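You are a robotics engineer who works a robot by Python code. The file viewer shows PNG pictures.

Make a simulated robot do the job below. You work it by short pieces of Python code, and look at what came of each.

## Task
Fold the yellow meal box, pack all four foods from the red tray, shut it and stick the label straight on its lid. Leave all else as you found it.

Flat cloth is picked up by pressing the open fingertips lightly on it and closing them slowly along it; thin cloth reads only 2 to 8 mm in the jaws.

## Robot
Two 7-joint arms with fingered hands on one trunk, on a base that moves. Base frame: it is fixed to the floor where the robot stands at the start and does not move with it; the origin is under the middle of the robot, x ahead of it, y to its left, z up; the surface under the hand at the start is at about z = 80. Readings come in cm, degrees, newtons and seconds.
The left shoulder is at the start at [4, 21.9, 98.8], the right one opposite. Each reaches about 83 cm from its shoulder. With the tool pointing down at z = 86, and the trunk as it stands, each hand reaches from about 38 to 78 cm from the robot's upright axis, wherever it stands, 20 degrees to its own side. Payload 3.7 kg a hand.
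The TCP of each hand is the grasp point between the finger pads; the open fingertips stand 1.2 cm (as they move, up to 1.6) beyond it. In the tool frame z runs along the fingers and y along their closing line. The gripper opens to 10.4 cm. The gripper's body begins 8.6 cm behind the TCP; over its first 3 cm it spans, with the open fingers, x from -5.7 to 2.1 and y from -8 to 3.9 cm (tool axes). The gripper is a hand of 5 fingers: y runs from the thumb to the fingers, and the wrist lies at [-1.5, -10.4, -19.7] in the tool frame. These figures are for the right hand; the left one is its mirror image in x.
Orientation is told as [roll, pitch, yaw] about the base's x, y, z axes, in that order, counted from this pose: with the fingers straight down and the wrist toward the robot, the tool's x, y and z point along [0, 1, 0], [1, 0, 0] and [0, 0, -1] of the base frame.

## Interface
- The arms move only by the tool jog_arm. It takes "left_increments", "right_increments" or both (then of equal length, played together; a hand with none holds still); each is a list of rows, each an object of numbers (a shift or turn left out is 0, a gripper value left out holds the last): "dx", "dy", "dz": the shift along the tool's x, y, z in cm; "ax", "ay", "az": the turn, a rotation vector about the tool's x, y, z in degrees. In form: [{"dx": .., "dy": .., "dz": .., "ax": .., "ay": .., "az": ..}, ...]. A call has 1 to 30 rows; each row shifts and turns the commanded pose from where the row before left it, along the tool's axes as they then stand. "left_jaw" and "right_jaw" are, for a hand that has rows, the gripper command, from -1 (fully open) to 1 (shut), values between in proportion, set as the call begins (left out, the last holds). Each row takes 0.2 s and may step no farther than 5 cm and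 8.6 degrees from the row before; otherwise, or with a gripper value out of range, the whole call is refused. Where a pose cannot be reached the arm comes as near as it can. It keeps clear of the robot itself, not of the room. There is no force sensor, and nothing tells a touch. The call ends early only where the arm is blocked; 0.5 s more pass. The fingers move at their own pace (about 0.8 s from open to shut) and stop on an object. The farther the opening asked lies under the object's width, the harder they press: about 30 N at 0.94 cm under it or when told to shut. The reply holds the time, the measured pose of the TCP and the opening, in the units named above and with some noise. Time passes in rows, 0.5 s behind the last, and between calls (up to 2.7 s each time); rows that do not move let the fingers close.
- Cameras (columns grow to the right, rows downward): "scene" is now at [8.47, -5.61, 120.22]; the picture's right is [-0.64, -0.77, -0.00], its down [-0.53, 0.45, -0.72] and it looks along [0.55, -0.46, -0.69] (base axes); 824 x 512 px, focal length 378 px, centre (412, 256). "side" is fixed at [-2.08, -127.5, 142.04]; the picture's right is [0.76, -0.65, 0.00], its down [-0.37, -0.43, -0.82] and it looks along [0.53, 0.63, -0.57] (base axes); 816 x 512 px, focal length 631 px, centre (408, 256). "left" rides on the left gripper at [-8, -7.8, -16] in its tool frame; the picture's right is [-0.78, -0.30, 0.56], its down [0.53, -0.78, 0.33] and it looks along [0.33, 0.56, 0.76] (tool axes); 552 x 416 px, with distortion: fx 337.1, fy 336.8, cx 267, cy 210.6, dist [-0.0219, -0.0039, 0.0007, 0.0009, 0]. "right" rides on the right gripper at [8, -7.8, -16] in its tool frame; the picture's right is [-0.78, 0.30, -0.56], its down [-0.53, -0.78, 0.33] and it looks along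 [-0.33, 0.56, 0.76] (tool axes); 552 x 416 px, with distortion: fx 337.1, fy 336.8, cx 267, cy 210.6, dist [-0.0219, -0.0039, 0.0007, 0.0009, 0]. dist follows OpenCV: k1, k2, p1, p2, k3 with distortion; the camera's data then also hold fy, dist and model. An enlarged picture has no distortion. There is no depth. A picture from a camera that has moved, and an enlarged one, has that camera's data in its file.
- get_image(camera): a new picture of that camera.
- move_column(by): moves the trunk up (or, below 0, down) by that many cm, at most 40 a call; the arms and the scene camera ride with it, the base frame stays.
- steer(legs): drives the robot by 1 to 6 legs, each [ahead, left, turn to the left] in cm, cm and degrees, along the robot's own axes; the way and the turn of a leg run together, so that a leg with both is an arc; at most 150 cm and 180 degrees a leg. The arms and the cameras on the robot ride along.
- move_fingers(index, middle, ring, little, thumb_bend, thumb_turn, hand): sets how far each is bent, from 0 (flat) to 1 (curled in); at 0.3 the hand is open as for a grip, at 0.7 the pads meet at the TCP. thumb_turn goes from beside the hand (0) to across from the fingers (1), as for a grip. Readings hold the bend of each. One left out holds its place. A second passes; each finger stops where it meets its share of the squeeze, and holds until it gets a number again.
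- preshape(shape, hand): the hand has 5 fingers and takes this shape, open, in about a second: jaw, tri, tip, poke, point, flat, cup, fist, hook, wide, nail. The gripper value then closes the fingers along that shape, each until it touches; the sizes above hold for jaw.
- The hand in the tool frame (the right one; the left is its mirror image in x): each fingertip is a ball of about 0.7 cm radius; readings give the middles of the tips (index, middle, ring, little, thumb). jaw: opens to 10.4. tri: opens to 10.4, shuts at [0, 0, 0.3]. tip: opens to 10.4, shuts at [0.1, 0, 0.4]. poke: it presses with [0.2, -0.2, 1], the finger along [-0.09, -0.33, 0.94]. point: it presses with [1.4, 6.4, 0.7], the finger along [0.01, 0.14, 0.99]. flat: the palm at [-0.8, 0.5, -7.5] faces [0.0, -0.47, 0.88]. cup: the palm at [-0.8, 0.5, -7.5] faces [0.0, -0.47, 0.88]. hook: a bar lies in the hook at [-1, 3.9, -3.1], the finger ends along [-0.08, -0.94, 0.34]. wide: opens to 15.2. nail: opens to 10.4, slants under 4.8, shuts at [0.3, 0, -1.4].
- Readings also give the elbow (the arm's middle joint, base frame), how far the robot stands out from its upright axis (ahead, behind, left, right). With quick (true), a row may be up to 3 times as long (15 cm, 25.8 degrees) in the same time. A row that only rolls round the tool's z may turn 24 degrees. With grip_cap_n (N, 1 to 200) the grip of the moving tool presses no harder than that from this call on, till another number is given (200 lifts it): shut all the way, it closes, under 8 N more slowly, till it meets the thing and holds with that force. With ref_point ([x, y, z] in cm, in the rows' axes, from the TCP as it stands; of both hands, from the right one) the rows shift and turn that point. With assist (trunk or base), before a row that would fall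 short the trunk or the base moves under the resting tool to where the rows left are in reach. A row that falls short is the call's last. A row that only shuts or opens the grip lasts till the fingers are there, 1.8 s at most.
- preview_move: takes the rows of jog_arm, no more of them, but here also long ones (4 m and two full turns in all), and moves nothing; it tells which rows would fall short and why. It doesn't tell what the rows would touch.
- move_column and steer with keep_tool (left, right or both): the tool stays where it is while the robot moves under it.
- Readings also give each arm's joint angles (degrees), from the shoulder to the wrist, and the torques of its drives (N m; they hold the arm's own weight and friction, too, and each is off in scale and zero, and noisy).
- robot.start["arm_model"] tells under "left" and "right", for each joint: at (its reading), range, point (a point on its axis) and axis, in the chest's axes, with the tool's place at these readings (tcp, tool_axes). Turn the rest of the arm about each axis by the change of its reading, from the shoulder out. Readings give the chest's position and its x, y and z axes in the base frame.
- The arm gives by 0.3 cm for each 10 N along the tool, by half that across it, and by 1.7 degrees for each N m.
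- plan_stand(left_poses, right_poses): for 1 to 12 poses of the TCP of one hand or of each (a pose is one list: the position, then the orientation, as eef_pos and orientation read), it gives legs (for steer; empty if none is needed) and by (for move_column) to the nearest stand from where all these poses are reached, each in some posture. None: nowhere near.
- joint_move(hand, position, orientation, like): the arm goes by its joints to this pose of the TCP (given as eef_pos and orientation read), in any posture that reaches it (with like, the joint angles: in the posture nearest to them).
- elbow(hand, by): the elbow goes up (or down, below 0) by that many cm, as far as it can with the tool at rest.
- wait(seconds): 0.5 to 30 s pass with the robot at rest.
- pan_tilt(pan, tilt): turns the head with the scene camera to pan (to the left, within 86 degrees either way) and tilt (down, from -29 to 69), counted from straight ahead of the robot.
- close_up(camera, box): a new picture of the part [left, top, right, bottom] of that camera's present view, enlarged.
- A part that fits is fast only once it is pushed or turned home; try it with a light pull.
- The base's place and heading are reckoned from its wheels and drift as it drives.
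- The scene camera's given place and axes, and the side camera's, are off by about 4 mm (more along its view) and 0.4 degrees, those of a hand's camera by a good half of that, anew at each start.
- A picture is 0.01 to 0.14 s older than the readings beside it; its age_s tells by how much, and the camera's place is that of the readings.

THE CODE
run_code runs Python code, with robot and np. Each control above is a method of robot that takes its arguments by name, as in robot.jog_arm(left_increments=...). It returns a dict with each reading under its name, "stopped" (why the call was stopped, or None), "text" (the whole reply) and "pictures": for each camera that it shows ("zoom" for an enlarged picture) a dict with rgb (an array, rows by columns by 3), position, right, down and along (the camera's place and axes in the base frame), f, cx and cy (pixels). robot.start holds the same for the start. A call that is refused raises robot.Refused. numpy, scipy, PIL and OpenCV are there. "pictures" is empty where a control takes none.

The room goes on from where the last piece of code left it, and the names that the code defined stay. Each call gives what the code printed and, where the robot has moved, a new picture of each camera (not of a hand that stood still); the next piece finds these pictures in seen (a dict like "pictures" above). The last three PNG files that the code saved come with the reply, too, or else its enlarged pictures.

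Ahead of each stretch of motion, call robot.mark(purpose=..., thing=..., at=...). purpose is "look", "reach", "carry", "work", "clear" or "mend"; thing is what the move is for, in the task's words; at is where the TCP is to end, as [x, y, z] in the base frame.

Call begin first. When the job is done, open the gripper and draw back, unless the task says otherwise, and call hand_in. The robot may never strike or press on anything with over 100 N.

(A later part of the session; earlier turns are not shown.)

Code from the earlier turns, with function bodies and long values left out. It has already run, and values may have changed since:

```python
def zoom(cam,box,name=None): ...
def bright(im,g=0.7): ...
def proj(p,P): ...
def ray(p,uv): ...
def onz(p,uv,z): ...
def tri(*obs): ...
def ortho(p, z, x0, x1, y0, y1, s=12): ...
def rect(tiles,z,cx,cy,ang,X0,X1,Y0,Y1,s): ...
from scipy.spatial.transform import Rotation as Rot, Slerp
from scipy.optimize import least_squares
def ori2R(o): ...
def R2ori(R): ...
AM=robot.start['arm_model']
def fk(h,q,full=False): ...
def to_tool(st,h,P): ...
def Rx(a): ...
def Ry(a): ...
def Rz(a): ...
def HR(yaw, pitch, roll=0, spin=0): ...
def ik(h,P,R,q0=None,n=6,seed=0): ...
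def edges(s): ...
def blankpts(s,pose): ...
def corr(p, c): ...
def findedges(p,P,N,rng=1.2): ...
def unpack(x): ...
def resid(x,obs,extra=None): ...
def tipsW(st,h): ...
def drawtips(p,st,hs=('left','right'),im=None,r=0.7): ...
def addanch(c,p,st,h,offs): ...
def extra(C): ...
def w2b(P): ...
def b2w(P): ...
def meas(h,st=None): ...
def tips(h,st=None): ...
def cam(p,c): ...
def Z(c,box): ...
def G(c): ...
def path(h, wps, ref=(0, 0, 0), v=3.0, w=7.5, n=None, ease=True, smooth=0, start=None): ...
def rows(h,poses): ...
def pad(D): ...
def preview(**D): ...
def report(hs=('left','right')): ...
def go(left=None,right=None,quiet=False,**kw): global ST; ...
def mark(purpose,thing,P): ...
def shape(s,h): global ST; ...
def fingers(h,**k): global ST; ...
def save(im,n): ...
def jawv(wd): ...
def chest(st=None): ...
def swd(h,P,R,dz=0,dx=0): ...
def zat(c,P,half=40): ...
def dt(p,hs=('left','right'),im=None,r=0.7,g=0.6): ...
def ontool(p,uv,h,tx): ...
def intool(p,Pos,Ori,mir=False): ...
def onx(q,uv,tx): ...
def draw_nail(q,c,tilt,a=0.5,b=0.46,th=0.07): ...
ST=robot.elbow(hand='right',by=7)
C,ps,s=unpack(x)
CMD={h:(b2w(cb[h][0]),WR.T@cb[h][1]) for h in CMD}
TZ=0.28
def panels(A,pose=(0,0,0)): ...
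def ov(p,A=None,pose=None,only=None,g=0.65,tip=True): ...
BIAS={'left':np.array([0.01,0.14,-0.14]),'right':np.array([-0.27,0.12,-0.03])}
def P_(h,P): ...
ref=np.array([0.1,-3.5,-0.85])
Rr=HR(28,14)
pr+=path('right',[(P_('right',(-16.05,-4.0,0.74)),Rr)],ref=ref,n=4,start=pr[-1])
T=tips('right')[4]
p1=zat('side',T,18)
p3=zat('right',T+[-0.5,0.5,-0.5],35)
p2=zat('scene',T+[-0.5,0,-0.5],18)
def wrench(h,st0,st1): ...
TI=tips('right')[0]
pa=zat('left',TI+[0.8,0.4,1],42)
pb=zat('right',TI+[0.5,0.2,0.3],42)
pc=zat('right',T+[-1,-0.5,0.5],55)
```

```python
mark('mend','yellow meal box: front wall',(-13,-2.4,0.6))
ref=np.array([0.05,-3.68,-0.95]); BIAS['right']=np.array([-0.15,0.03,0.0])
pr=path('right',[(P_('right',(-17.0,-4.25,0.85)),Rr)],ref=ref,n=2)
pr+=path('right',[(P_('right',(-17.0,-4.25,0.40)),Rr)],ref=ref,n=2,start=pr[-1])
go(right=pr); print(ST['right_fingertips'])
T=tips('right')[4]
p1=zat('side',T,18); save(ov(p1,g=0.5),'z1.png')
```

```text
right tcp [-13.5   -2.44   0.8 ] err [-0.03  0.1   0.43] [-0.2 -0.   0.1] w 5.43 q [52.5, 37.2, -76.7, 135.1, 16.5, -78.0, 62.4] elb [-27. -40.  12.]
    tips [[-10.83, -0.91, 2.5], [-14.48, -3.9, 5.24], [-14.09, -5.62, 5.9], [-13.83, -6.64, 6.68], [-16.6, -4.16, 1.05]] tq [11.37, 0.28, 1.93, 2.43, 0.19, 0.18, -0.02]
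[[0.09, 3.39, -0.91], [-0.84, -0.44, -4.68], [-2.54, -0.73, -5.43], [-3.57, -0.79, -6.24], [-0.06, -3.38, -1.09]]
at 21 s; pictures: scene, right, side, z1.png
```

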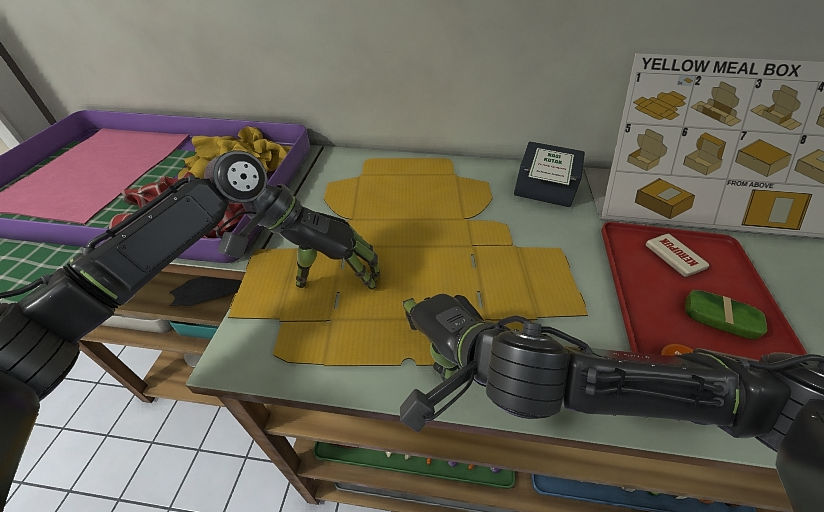

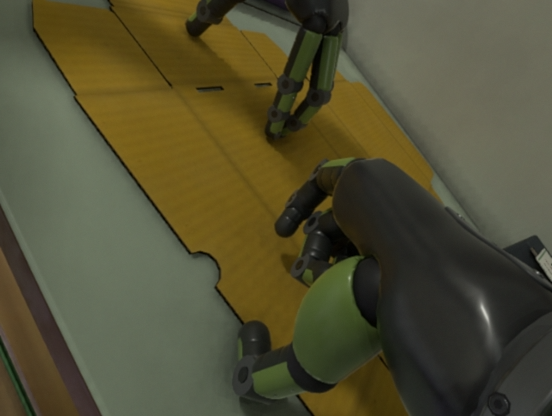

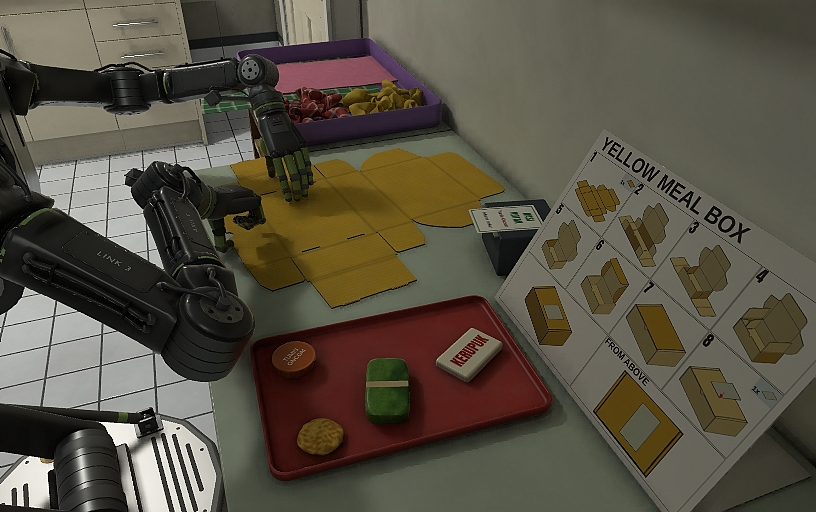

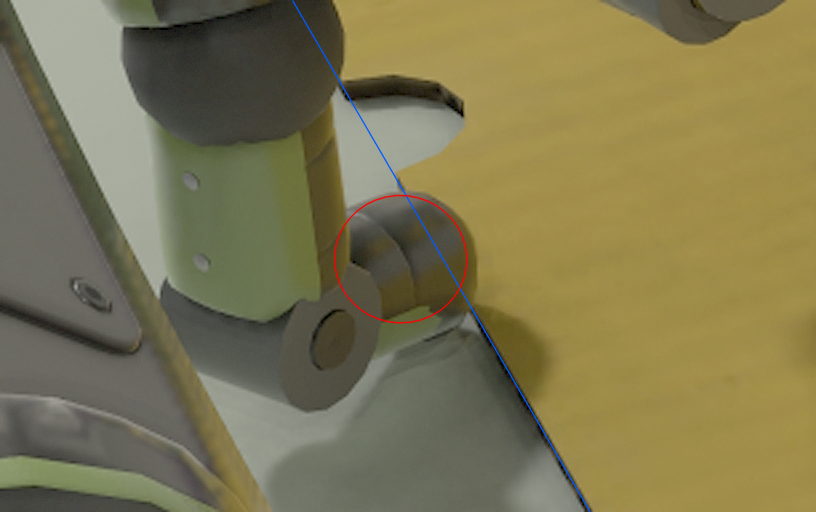

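```python
mark('work','yellow meal box: front wall',(-12.4,-2.4,2))
ref=np.array([0.0,-3.55,-1.0])
pr=path('right',[(P_('right',(-16.5,-4.25,0.68)),Rr),(P_('right',(-15.8,-4.25,0.72)),Rr)],ref=ref,n=4,ease=False)
pr+=path('right',[(P_('right',(-15.75,-4.25,2.0)),Rr)],ref=ref,n=4,start=pr[-1])
go(right=pr); print(ST['right_fingertips'])
T=tips('right')[4]
p1=zat('side',T,22); save(ov(p1,g=0.5),'z1.png')
p3=zat('right',T,100); save(ov(p3),'z2.png')
```

```text
right tcp [-12.36  -2.37   1.97] err [-0.01  0.18  0.08] [-0.1  0.   0.1] w 5.45 q [54.2, 36.9, -75.0, 134.0, 19.6, -77.8, 61.3] elb [-27. -40.  13.]
    tips [[-9.69, -0.84, 3.67], [-13.34, -3.84, 6.41], [-12.94, -5.55, 7.07], [-12.68, -6.58, 7.84], [-15.61, -3.98, 2.02]] tq [16.44, -0.11, 4.7, 3.53, -0.96, 0.38, -0.02]
[[0.09, 3.39, -0.91], [-0.84, -0.44, -4.68], [-2.54, -0.73, -5.43], [-3.57, -0.79, -6.24], [0.11, -3.51, -0.92]]
at 23 s; pictures: scene, right, side, z1.png, z2.png
```

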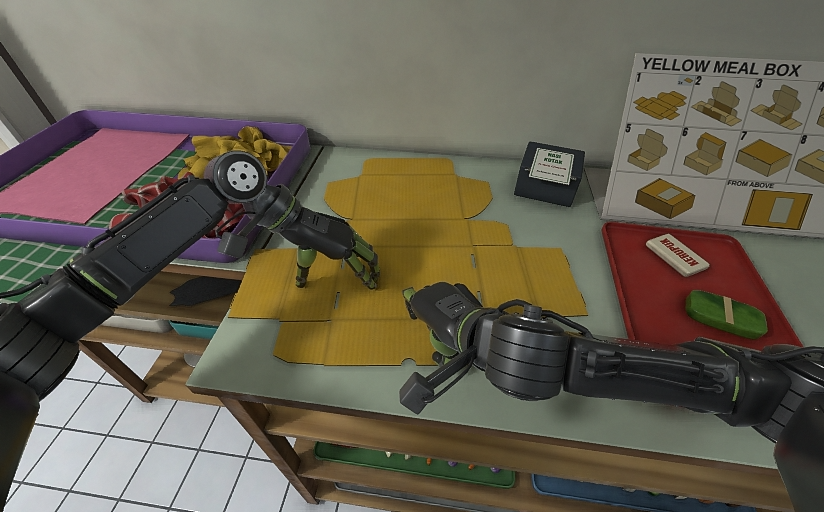

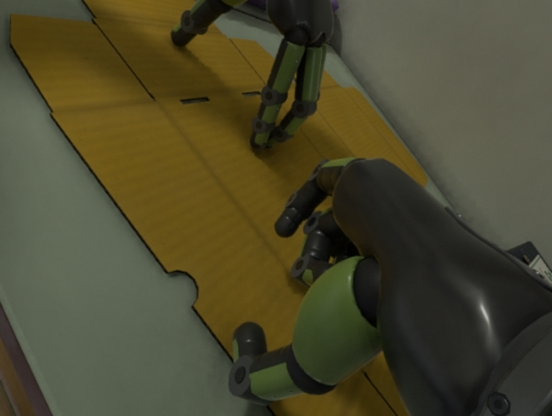

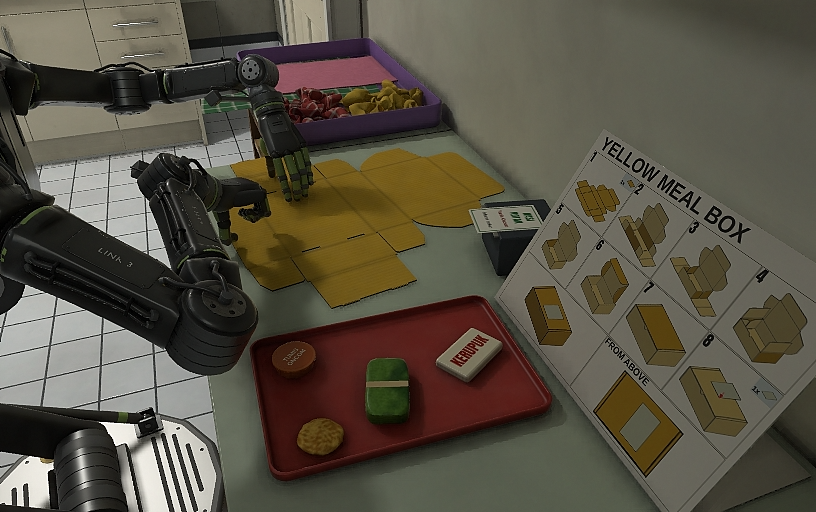

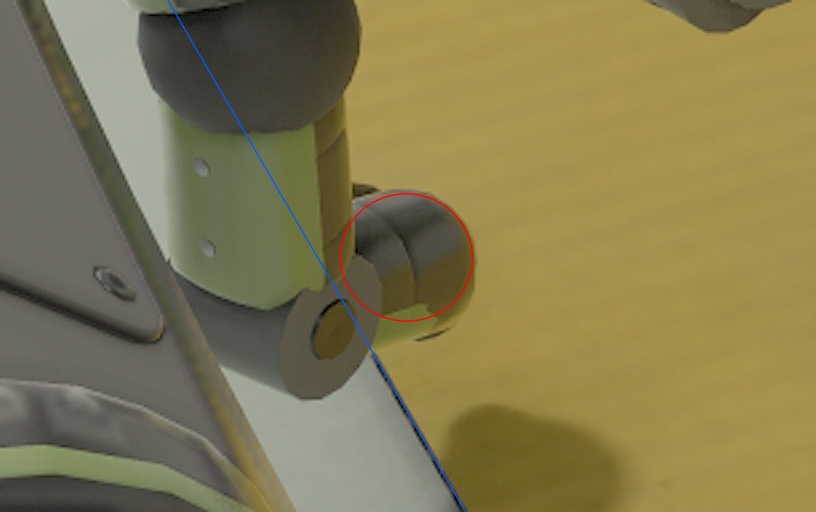

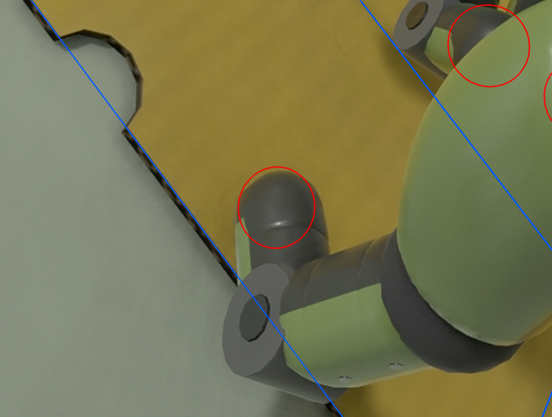

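```python
mark('mend','yellow meal box: front wall',(-12.4,-3,0.8))
ref=np.array([0.09,-3.79,-0.56]); Rr=HR(15,11); BIAS['right']=np.array([-0.08,0.12,0.02])
pr=path('right',[(P_('right',(-17.1,-4.25,1.8)),Rr),(P_('right',(-17.0,-4.25,0.7)),Rr)],ref=ref,n=6)
pr+=path('right',[(P_('right',(-15.85,-4.25,0.68)),Rr)],ref=ref,n=4,start=pr[-1])
print([round(swd('right',*p),1) for p in pr])
go(right=pr,right_jaw=jawv(6.0)); print(ST['right_fingertips'])
T=tips('right')[4]
p1=zat('side',T,18); save(ov(p1,g=0.5),'z1.png')
p3=zat('right',T,60); save(ov(p3),'z2.png')
p2=zat('scene',T+[-0.5,0,-0.5],18); save(ov(p2,g=0.5),'z3.png')
```

```text
[np.float64(27.6), np.float64(27.3), np.float64(27.2), np.float64(27.1), np.float64(27.2), np.float64(27.5), np.float64(27.6), np.float64(28.0), np.float64(28.3), np.float64(28.4)]
right tcp [-12.31  -3.47   0.97] err [-0.26  0.    0.14] [0.1 0.3 0.3] w 5.98 q [53.4, 31.7, -75.1, 132.8, 16.7, -91.8, 70.2] elb [-26. -37.  11.]
    tips [[-8.89, -2.53, 2.13], [-13.34, -4.63, 5.48], [-13.3, -6.39, 6.16], [-13.23, -7.44, 6.94], [-16.12, -4.47, 0.82]] tq [16.08, 0.85, 4.19, 1.64, -1.48, 0.34, 0.0]
[[0.01, 3.7, -0.48], [-0.84, -0.44, -4.68], [-2.54, -0.73, -5.43], [-3.57, -0.79, -6.24], [0.03, -3.9, -0.58]]
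at 25 s; pictures: scene, right, side, z1.png, z2.png, z3.png
```

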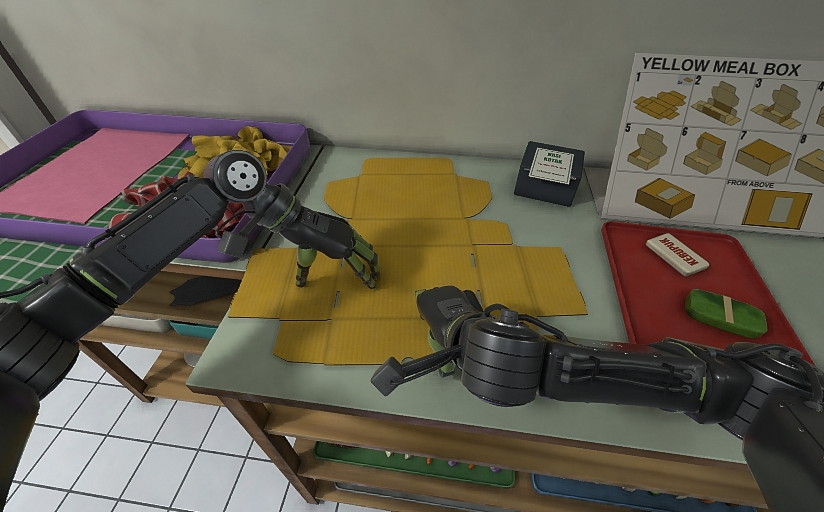

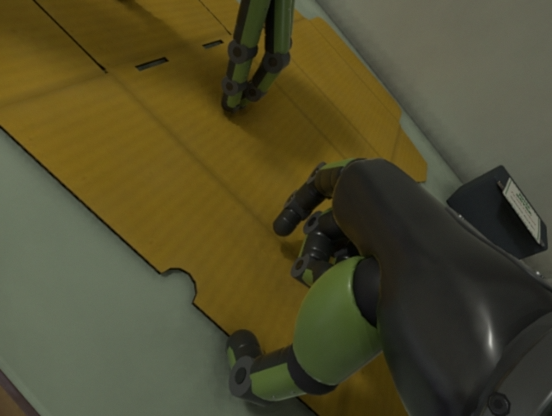

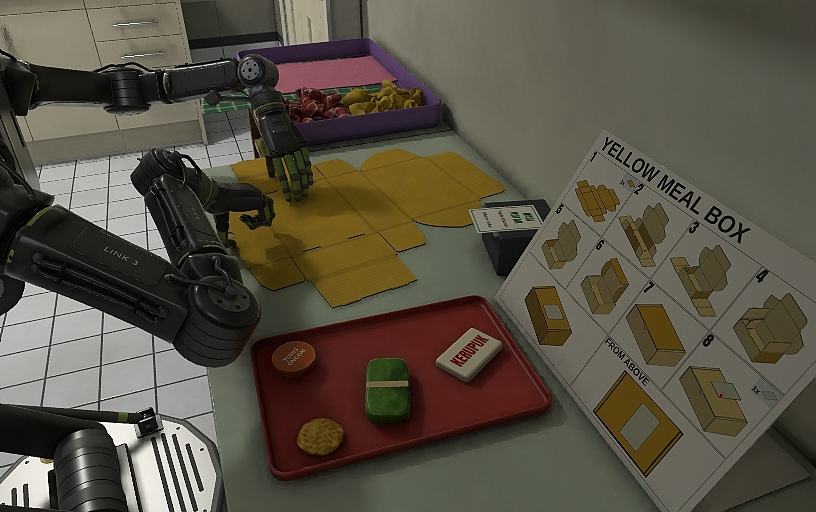

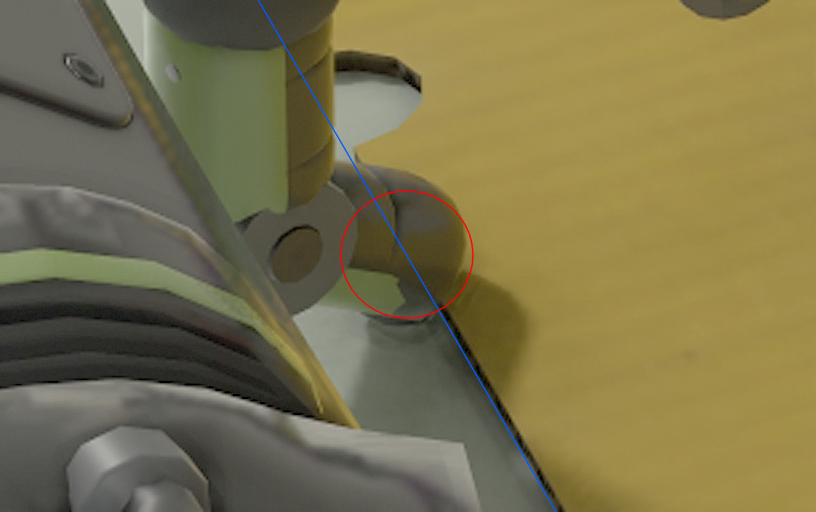

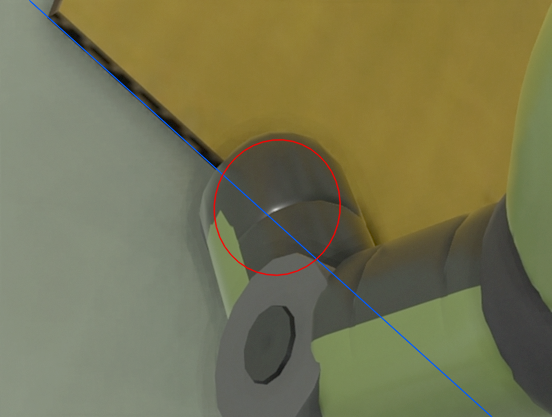

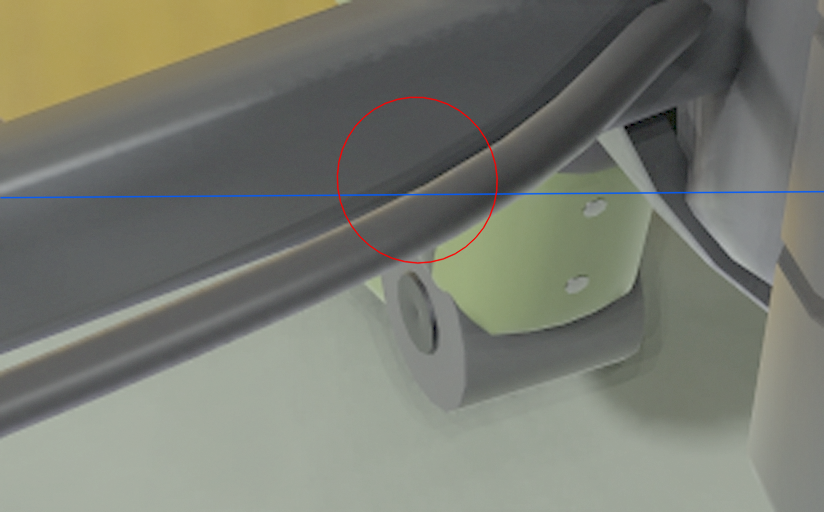

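```python
mark('work','yellow meal box: front wall',(-12,-3.4,2.5))
pr=path('right',[(P_('right',(-15.8,-4.25,1.3)),Rr),(P_('right',(-15.6,-4.25,2.4)),Rr)],ref=ref,n=5,ease=False)
go(right=pr); print(ST['right_fingertips'])
T=tips('right')[4]
p1=zat('side',T,25); save(ov(p1,g=0.5),'z1.png')
p3=zat('right',T,120); save(ov(p3),'z2.png')
```

```text
right tcp [-12.1   -3.48   2.69] err [-0.3  -0.02  0.14] [0.1 0.  0.1] w 6.04 q [55.1, 31.3, -73.1, 133.7, 19.1, -93.6, 69.5] elb [-25. -37.  12.]
    tips [[-8.68, -2.55, 3.87], [-13.16, -4.65, 7.2], [-13.13, -6.4, 7.88], [-13.06, -7.45, 8.66], [-15.79, -4.48, 2.53]] tq [16.87, -0.52, 4.37, 3.2, -1.07, 0.31, -0.03]
[[0.01, 3.7, -0.48], [-0.84, -0.44, -4.68], [-2.54, -0.73, -5.43], [-3.57, -0.79, -6.24], [0.0, -3.78, -0.57]]
at 27 s; pictures: scene, right, side, z1.png, z2.png
```

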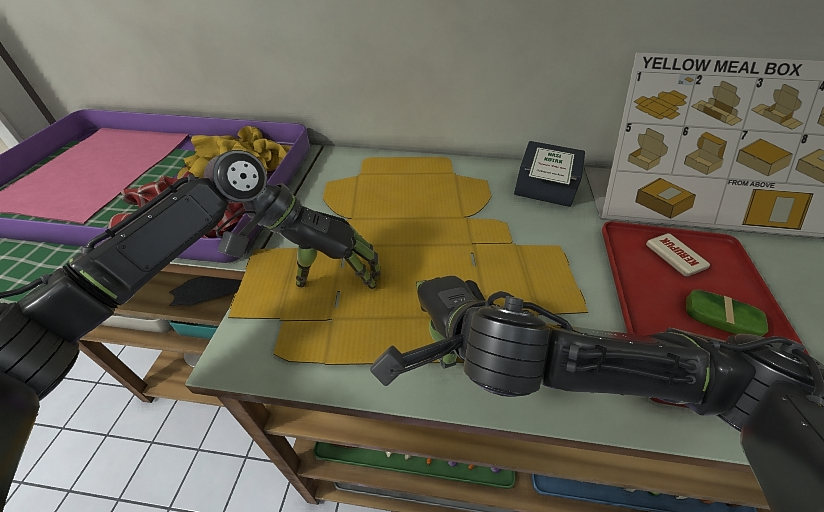

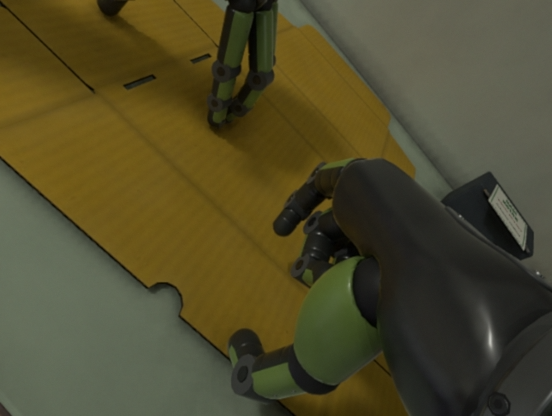

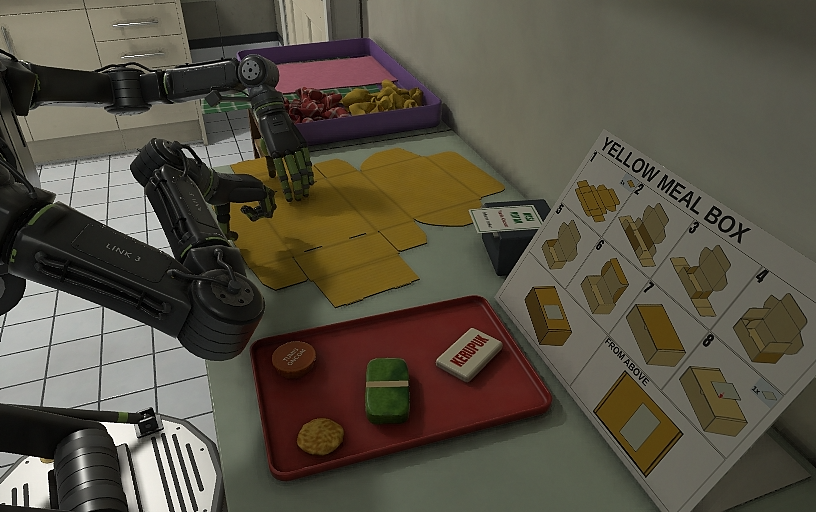

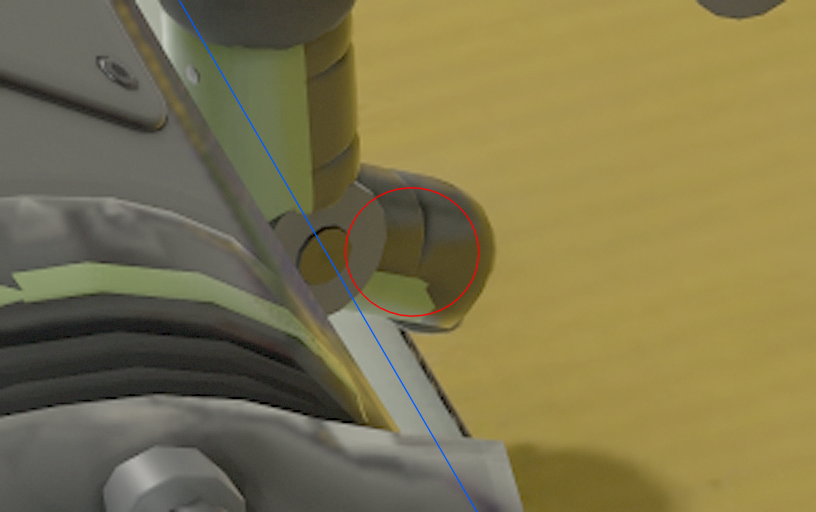

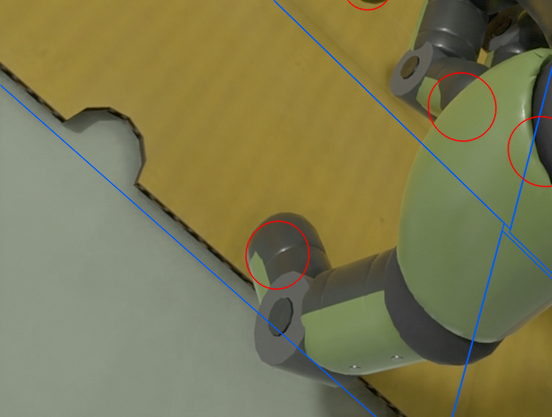

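```python
SP=dict(s)
def fitflat(ps_,pose0,rg=(1.2,0.6),mask=None):
    pose=np.array(pose0,float)
    for r_ in rg:
        P,N,T=blankpts(SP,np.array([pose[0],pose[1],TZ,pose[2]])); ob=[findedges(p,P,N,r_) for p in ps_]
        if mask is not None: ob=[[a for a in o if mask(P[a[0]])] for o in ob]
        def f(v):
            P,N,T=blankpts(SP,np.array([v[0],v[1],TZ,v[2]])); r=[]
            for p,o in zip(ps_,ob):
                for i,uv in o: r.append((onz(p,uv,TZ)-P[i])@np.cross(T[i],[0,0,1]))
            return np.array(r)/0.1
        res=least_squares(f,pose,loss='soft_l1'); pose=res.x
    print('fit',pose.round(2),len(res.fun),np.median(np.abs(res.fun)).round(2)*0.1); return pose
def scn(): return [Z('scene',b) for b in ([215,235,425,375],[390,235,600,375],[295,140,525,260])]
BP=fitflat(scn(),[0.3,0,1]); fitflat([Z('side',[280,140,520,320])],BP)
save(ov(Z('right',[0,60,420,416])),'z1.png')
```

```text
fit [ 0.24 -0.04  0.55] 125 0.011000000000000001
fit [ 0.25 -0.05  0.59] 94 0.008
at 27 s; pictures: z1.png
```

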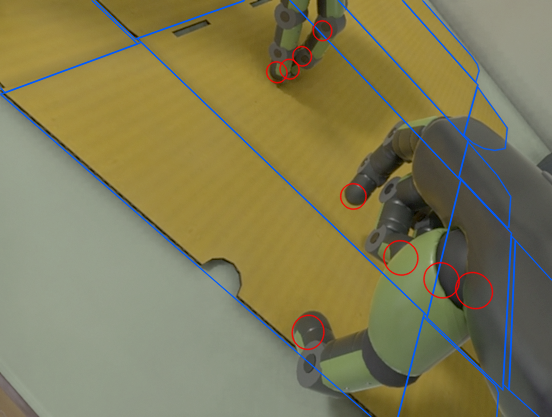

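```python
ps_=[('scene',Z('scene',[265,310,400,380])),('scene',Z('scene',[215,235,425,375])),('side',Z('side',[235,240,345,310])),('right',Z('right',[0,130,260,330])),('left',Z('left',[330,0,552,200])),('left',Z('left',[330,180,552,380]))]
P,N,T=blankpts(SP,np.array([BP[0],BP[1],TZ,BP[2]]))
for c,p in ps_:
    o=findedges(p,P,N,0.8); out={}
    for i,uv in o:
        e=i//7; out.setdefault(e,[]).append((onz(p,uv,TZ)-P[i])@N[i])
    print(c,p['position'].round(0),{(tuple(P[e*7+3,:2].round(0).astype(int).tolist())):round(float(np.median(v)),2) for e,v in out.items()})
save(ov(ps_[3][1]),'z1.png');save(ov(ps_[2][1]),'z2.png')
```

```text
scene [-42.  -0.  49.] {(-16, 6): -0.07, (-12, 20): 0.01, (-8, 25): 0.03, (-15, 15): -0.06}
scene [-42.  -0.  49.] {(-16, 6): -0.07, (8, 25): -0.03, (-12, 20): 0.01, (-8, 25): 0.01, (-15, 15): -0.07, (0, 28): -0.03}
side [ -34. -101.   62.] {(-16, -7): -0.06, (-7, -25): -0.04, (-15, -15): -0.07}
right [-24.   2.  18.] {(-16, 6): -0.16}
left [-10.  20.  17.] {(-16, 6): 0.13}
left [-10.  20.  17.] {(-12, 20): -0.07}
at 27 s; pictures: z1.png, z2.png
```

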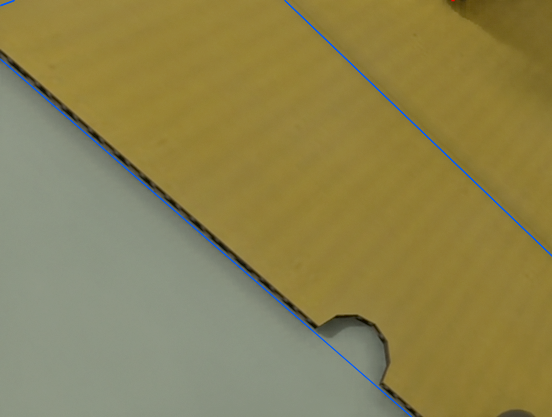

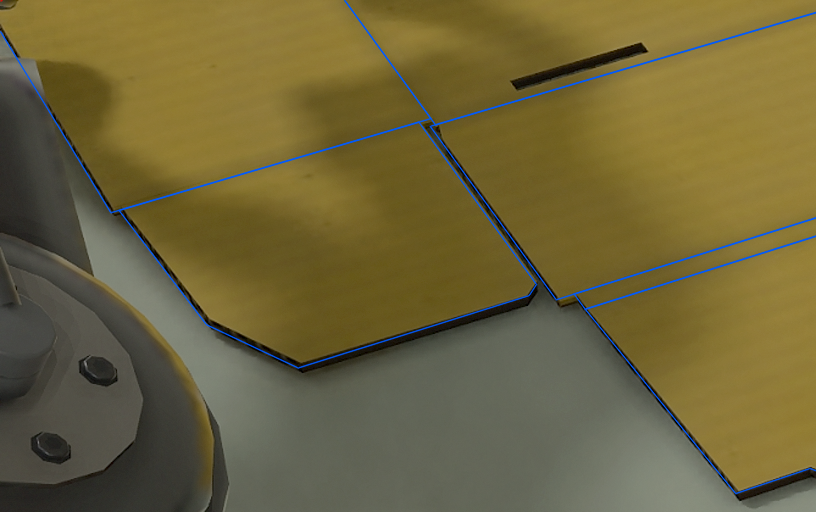

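```python
def track(h,poses,q=None,st=None):
    q=np.array(q if q is not None else ST[h+'_joint angles'],float); c,A=chest(st); out=[]
    lo,hi=np.array(AM[h]['range']).T
    for P,R in poses:
        Pc=A.T@(P-c); Rc=A.T@R
        for _ in range(6):
            p,r,pts,axs=fk(h,q,True); e=np.r_[Pc-p,Rot.from_matrix(Rc@r.T).as_rotvec()*20]
            J=np.array([np.r_[np.cross(a,p-o),a*20] for a,o in zip(axs,pts)]).T
            q=np.clip(q+np.degrees(J.T@np.linalg.solve(J@J.T+0.5*np.eye(6),e)),lo,hi)
        pts=fk(h,q,True)[2]@A.T+c; out.append((q.copy(),pts[3],pts[5],np.linalg.norm(e)))
    return out
def showtrack(h,poses,step=3):
    t=track(h,poses)
    for i in list(range(0,len(t),step))+[len(t)-1]: print(i,t[i][0].round(0),'elb',t[i][1].round(0),'wr',t[i][2].round(0),'e',round(t[i][3],1),'swd',round(swd(h,*poses[i]),1))
def B2W(P,pose=None):
    pose=BP if pose is None else pose
    return Rz(pose[2])@np.array(P,float)+[pose[0],pose[1],0]
TH=np.array([0.05,-5.9,0.22])
Yf=-4.5; yw=14
pa_=path('right',[(P_('right',B2W((-17.1,Yf,1.6))),HR(yw,9)),(P_('right',B2W((-17.0,Yf,0.8))),HR(yw,9))],ref=TH,n=5)
pa_+=path('right',[(P_('right',B2W((-16.15,Yf,0.8))),HR(yw,9))],ref=TH,n=3,start=pa_[-1])
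pb_=path('right',[(P_('right',B2W((-16.15,Yf,0.95))),HR(yw,28)),(P_('right',B2W((-16.1,Yf,1.5))),HR(yw,46)),(P_('right',B2W((-15.8,Yf,2.6))),HR(yw,48))],ref=TH,n=10,start=pa_[-1],ease=False)
showtrack('right',pa_+pb_)
pl=path('left',[(CMD['left'][0]+[0,0,-1.0],CMD['left'][1])],n=4)
preview(left=pl,right=pa_+pb_)
```

```text
0 [ 55.  31. -73. 133.  20. -93.  69.] elb [-25. -37.  12.] wr [-25.  -8.  20.] e 0.0 swd 28.2
3 [ 55.  31. -72. 131.  21. -93.  69.] elb [-25. -36.  12.] wr [-24.  -8.  20.] e 0.0 swd 29.2
6 [ 55.  31. -72. 129.  21. -92.  68.] elb [-25. -36.  12.] wr [-23.  -8.  20.] e 0.0 swd 29.9
9 [ 53.  33. -75. 133.  11. -90.  71.] elb [-26. -37.  12.] wr [-25.  -9.  19.] e 0.0 swd 28.0
12 [ 50.  35. -80. 138.  -8. -88.  74.] elb [-28. -38.  11.] wr [-29. -10.  16.] e 0.0 swd 25.9
15 [ 45.  37. -86. 140. -28. -85.  78.] elb [-30. -39.   9.] wr [-31. -10.  13.] e 0.0 swd 25.0
17 [ 44.  38. -88. 140. -38. -84.  80.] elb [-30. -40.   9.] wr [-32. -11.  13.] e 0.0 swd 24.7
18 every row is in reach
left fingertips at the last pose, as now bent (base frame): [[49.9, -28.9, 79.6], [51.6, -29.5, 79.5], [53.2, -29.8, 79.9], [54.7, -29.8, 81.8], [52.9, -17.5, 79.7]]
right fingertips at the last pose, as now bent (base frame): [[40.2, -36.7, 90.3], [34.4, -37.9, 90.1], [33.7, -39.5, 90.4], [33.1, -40.6, 90.8], [35.2, -36.9, 84.8]]
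at 27 s; pictures: scene, side
```

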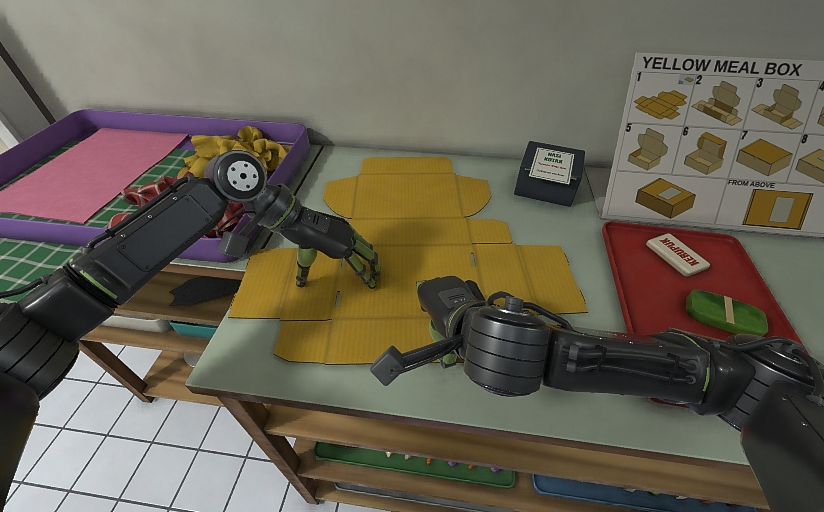

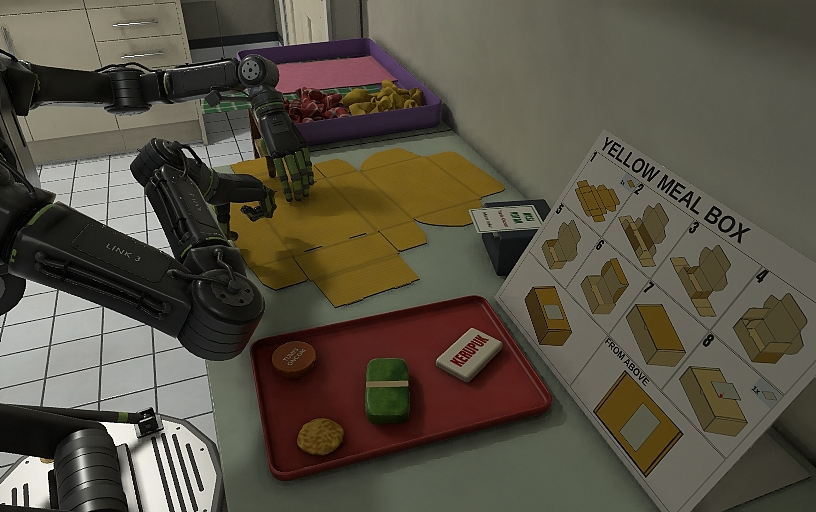

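```python
Yf=-3.6
pa_=path('right',[(P_('right',B2W((-17.1,Yf,1.7))),HR(yw,9)),(P_('right',B2W((-17.0,Yf,0.8))),HR(yw,9))],ref=TH,n=5)
pa_+=path('right',[(P_('right',B2W((-16.15,Yf,0.8))),HR(yw,9))],ref=TH,n=3,start=pa_[-1])
mark('mend','yellow meal box: front wall',pa_[-1][0])
go(pl,pa_,right_jaw=-1); print(ST['right_fingertips'],ST['left_fingertips'])
T=tips('right')[4]
p1=zat('side',T,22); save(ov(p1,g=0.5),'z1.png')
p3=zat('right',T,100); save(ov(p3),'z2.png')
```

```text
left tcp [-1.24 11.95  1.2 ] err [ 0.19 -0.07  1.42] [-2.  -0.9  0.3] w 10.19 q [61.9, 35.9, -57.5, 81.9, 95.4, -75.9, -53.4] elb [-24.  39.  16.]
    tips [[-1.81, 6.14, 1.15], [-0.12, 6.01, 0.98], [1.51, 6.01, 1.51], [3.05, 6.31, 3.4], [-1.22, 17.93, 0.77]] tq [4.67, 1.19, -1.32, 0.46, -1.49, -1.12, 0.0]
right tcp [-10.34  -2.45   1.98] err [-0.18  0.11  0.06] [0.2 0.  0.2] w 9.51 q [56.3, 28.7, -73.2, 127.9, 21.3, -92.4, 69.0] elb [-24. -36.  12.]
    tips [[-5.09, -1.18, 2.48], [-11.26, -3.57, 6.53], [-11.23, -5.31, 7.22], [-11.16, -6.36, 8.01], [-16.04, -3.91, 0.93]] tq [17.87, -0.96, 4.53, 2.78, -1.12, 0.33, -0.03]
[[-0.06, 5.42, 0.35], [-0.84, -0.44, -4.68], [-2.54, -0.73, -5.43], [-3.57, -0.79, -6.24], [-0.02, -5.98, 0.12]] [[-0.6, 5.8, 0.24], [1.09, 5.93, 0.44], [2.72, 5.96, -0.06], [4.29, 5.74, -1.93], [0.05, -5.99, 0.22]]
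at 32 s; pictures: scene, right, side, z1.png, z2.png
```

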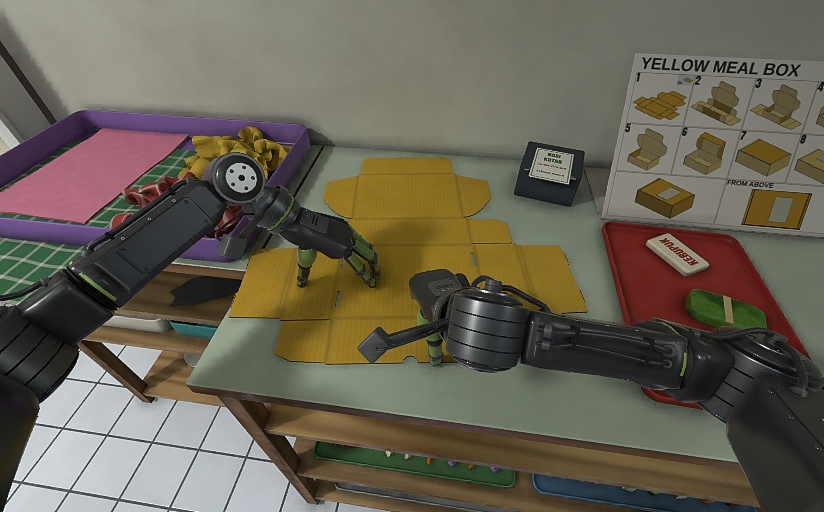

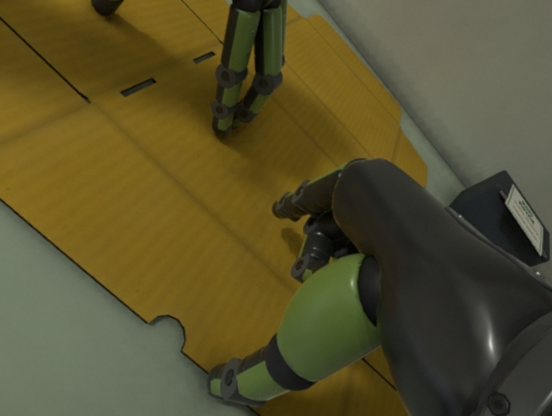

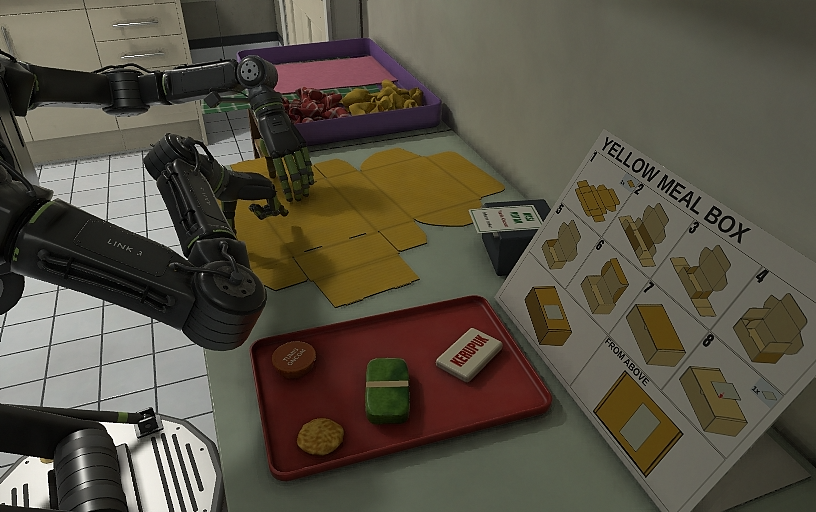

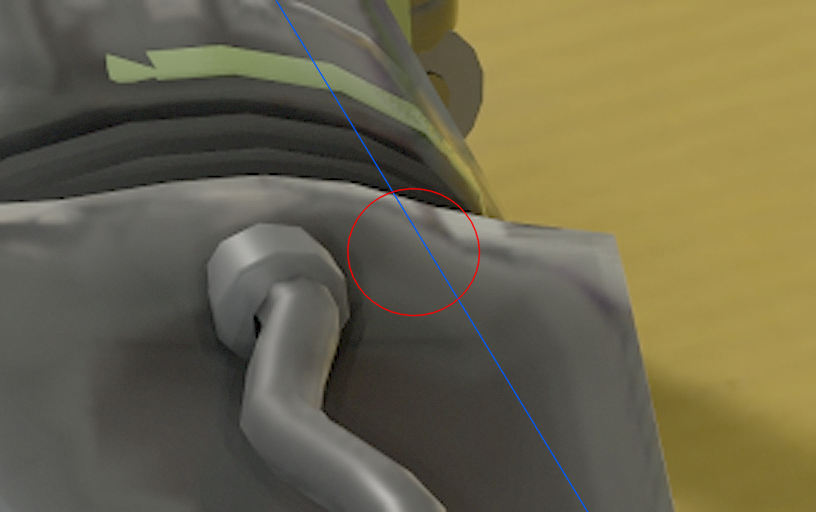

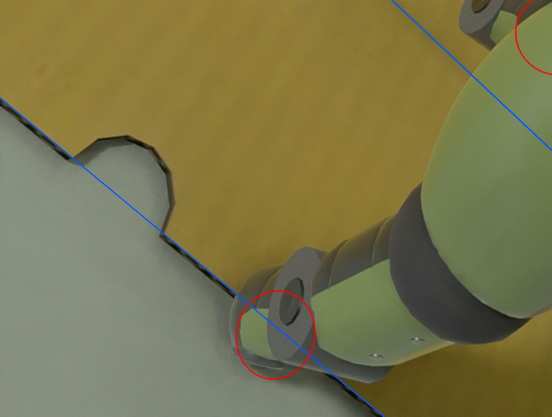

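```python
TN=np.array([0.05,-3.8,-0.57]); Yf=2.6; Rr=HR(10,15); BIAS['right']=np.array([-0.15,0.08,0.05])
p_=path('right',[(P_('right',B2W((-16.9,-3,1.9))),HR(12,11)),(P_('right',B2W((-17.0,Yf,1.6))),Rr),(P_('right',B2W((-16.9,Yf,0.58))),Rr)],ref=TN,n=7)
p_+=path('right',[(P_('right',B2W((-15.4,Yf,0.55))),Rr)],ref=TN,n=4,start=p_[-1])
print([(p+r@TH).round(1) for p,r in p_[:4]])
```

```text
[array([-16.6,  -3.8,   0.7]), array([-18.1,  -3.7,   0.7]), array([-18.4,  -2.4,   0.6]), array([-18.4,  -0.9,   0.5])]
at 32 s; pictures: none, as the robot has not moved
```

```python
p0=path('right',[(P_('right',B2W((-17.0,-2.5,2.2))),HR(13,10)),(P_('right',B2W((-17.2,Yf,2.4))),Rr)],ref=TN,n=5)
p_=path('right',[(P_('right',B2W((-16.9,Yf,0.58))),Rr)],ref=TN,n=4,start=p0[-1])
p_+=path('right',[(P_('right',B2W((-15.4,Yf,0.55))),Rr)],ref=TN,n=4,start=p_[-1])
print([(p+r@TH).round(1) for p,r in p0])
mark('mend','yellow meal box: front wall',p_[-1][0])
go(right=p0,quiet=True); go(right=p_,right_jaw=jawv(6.0)); print(ST['right_fingertips']); report(('left',))
T=tips('right')[4]
p1=zat('left',T,60); save(ov(p1,g=0.5),'z1.png')
p3=zat('right',T,80); save(ov(p3),'z2.png')
```

```text
[array([-16.7,  -3.7,   0.9]), array([-18.5,  -3. ,   1. ]), array([-18.5,  -1. ,   1. ]), array([-18.6,   1. ,   1. ]), array([-18.6,   2. ,   1. ])]
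right tcp [-12.03   3.11   1.4 ] err [-0.76  0.16  0.47] [-0.   0.7  0.4] w 5.96 q [55.4, 17.0, -80.2, 124.7, 8.9, -100.2, 76.7] elb [-23. -29.  10.]
    tips [[-8.65, 3.72, 2.74], [-13.43, 1.99, 5.82], [-13.58, 0.23, 6.48], [-13.64, -0.83, 7.25], [-16.11, 2.37, 0.99]] tq [16.34, 0.71, 3.46, -0.13, -1.67, 0.23, 0.02]
[[-0.01, 3.65, -0.45], [-0.84, -0.44, -4.68], [-2.54, -0.73, -5.43], [-3.57, -0.79, -6.24], [0.02, -4.12, -0.63]]
left tcp [-1.37 11.86  1.14] err [ 0.06 -0.15  1.36] [-1.8 -1.1  0.3] w 9.79 q [61.9, 35.9, -57.5, 81.8, 95.3, -75.9, -53.5] elb [-24.  39.  16.]
    tips [[-1.93, 6.05, 1.07], [-0.04, 5.9, 0.96], [1.38, 5.92, 1.44], [2.91, 6.21, 3.33], [-1.4, 17.75, 0.75]] tq [4.82, 1.75, -1.07, 1.68, -1.04, -1.44, 0.17]
at 37 s; pictures: scene, right, left, side, z1.png, z2.png
```

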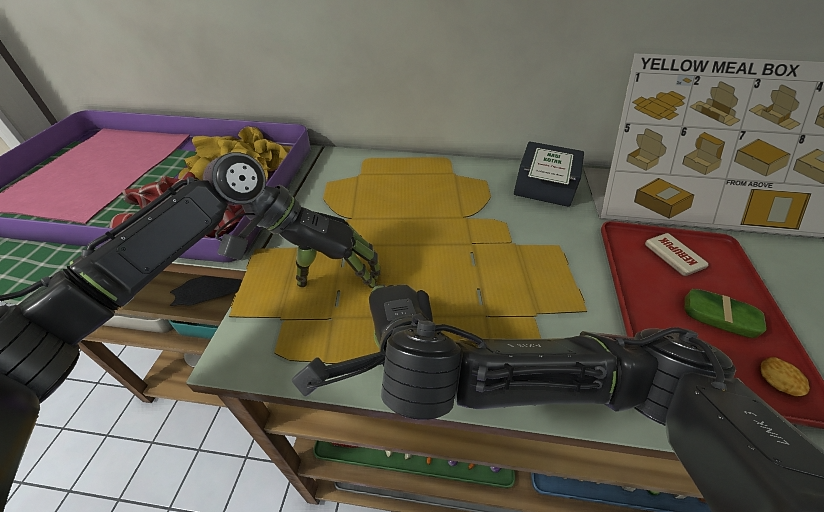

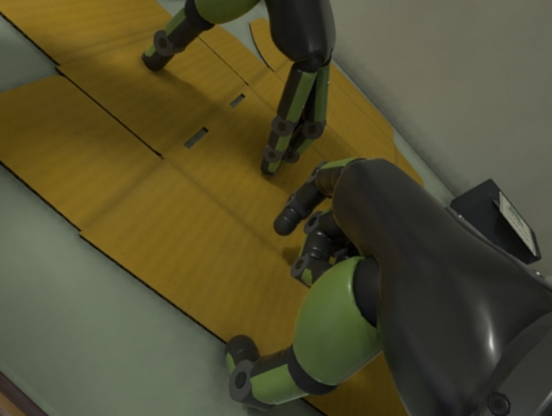

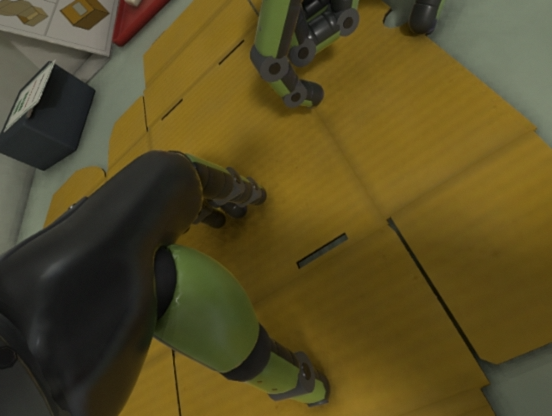

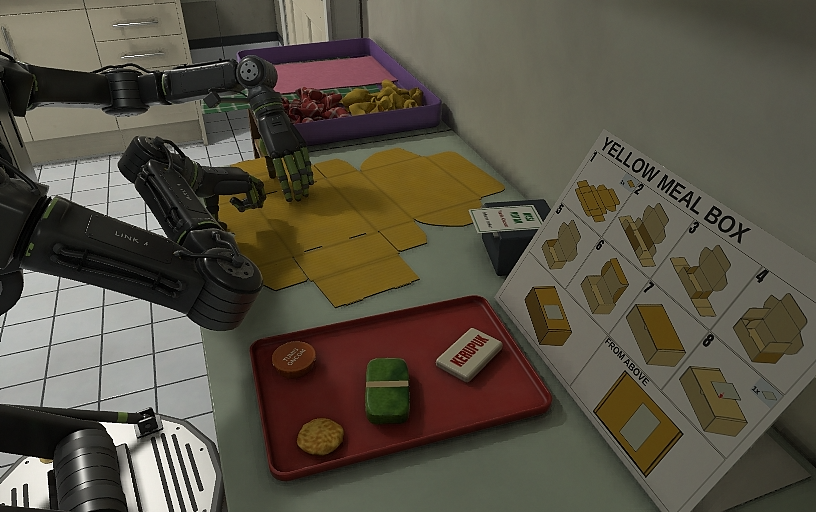

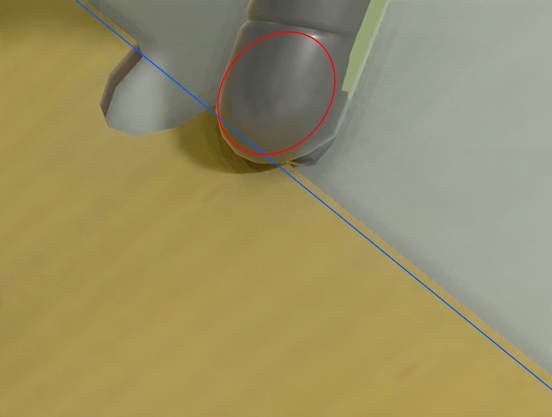

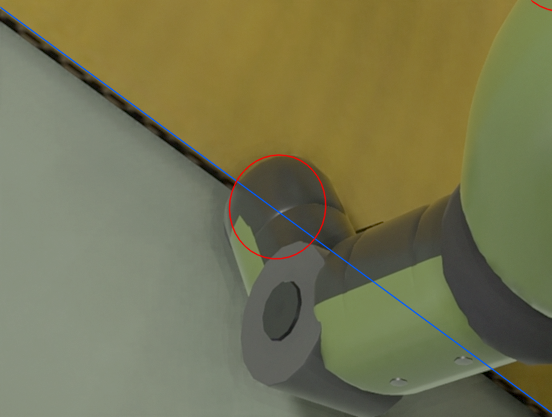

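```python
mark('work','yellow meal box: front wall',(-11.5,3,4))
p_=path('right',[(P_('right',B2W((-15.45,Yf,1.2))),HR(10,19)),(P_('right',B2W((-15.35,Yf,2.6))),HR(10,25))],ref=TN,n=6,ease=False)
go(right=p_); print(ST['right_fingertips'])
T=tips('right')[4]
p1=zat('left',T,60); save(ov(p1,g=0.5),'z1.png')
p3=zat('right',T,120); save(ov(p3),'z2.png')
```

```text
right tcp [-11.54   3.14   3.6 ] err [-0.19  0.22 -0.04] [0.1 0.3 0. ] w 5.88 q [55.7, 17.2, -84.5, 128.5, -3.2, -101.6, 78.8] elb [-23. -29.  11.]
    tips [[-8.46, 3.67, 5.53], [-13.71, 1.9, 7.67], [-13.99, 0.12, 8.22], [-14.19, -0.97, 8.93], [-14.74, 2.59, 2.98]] tq [17.04, -1.96, 4.12, 3.35, -1.32, 0.31, 0.05]
[[-0.01, 3.65, -0.45], [-0.84, -0.44, -4.68], [-2.54, -0.73, -5.43], [-3.57, -0.79, -6.24], [0.01, -3.21, -0.79]]
at 41 s; pictures: scene, right, left, side, z1.png, z2.png
```

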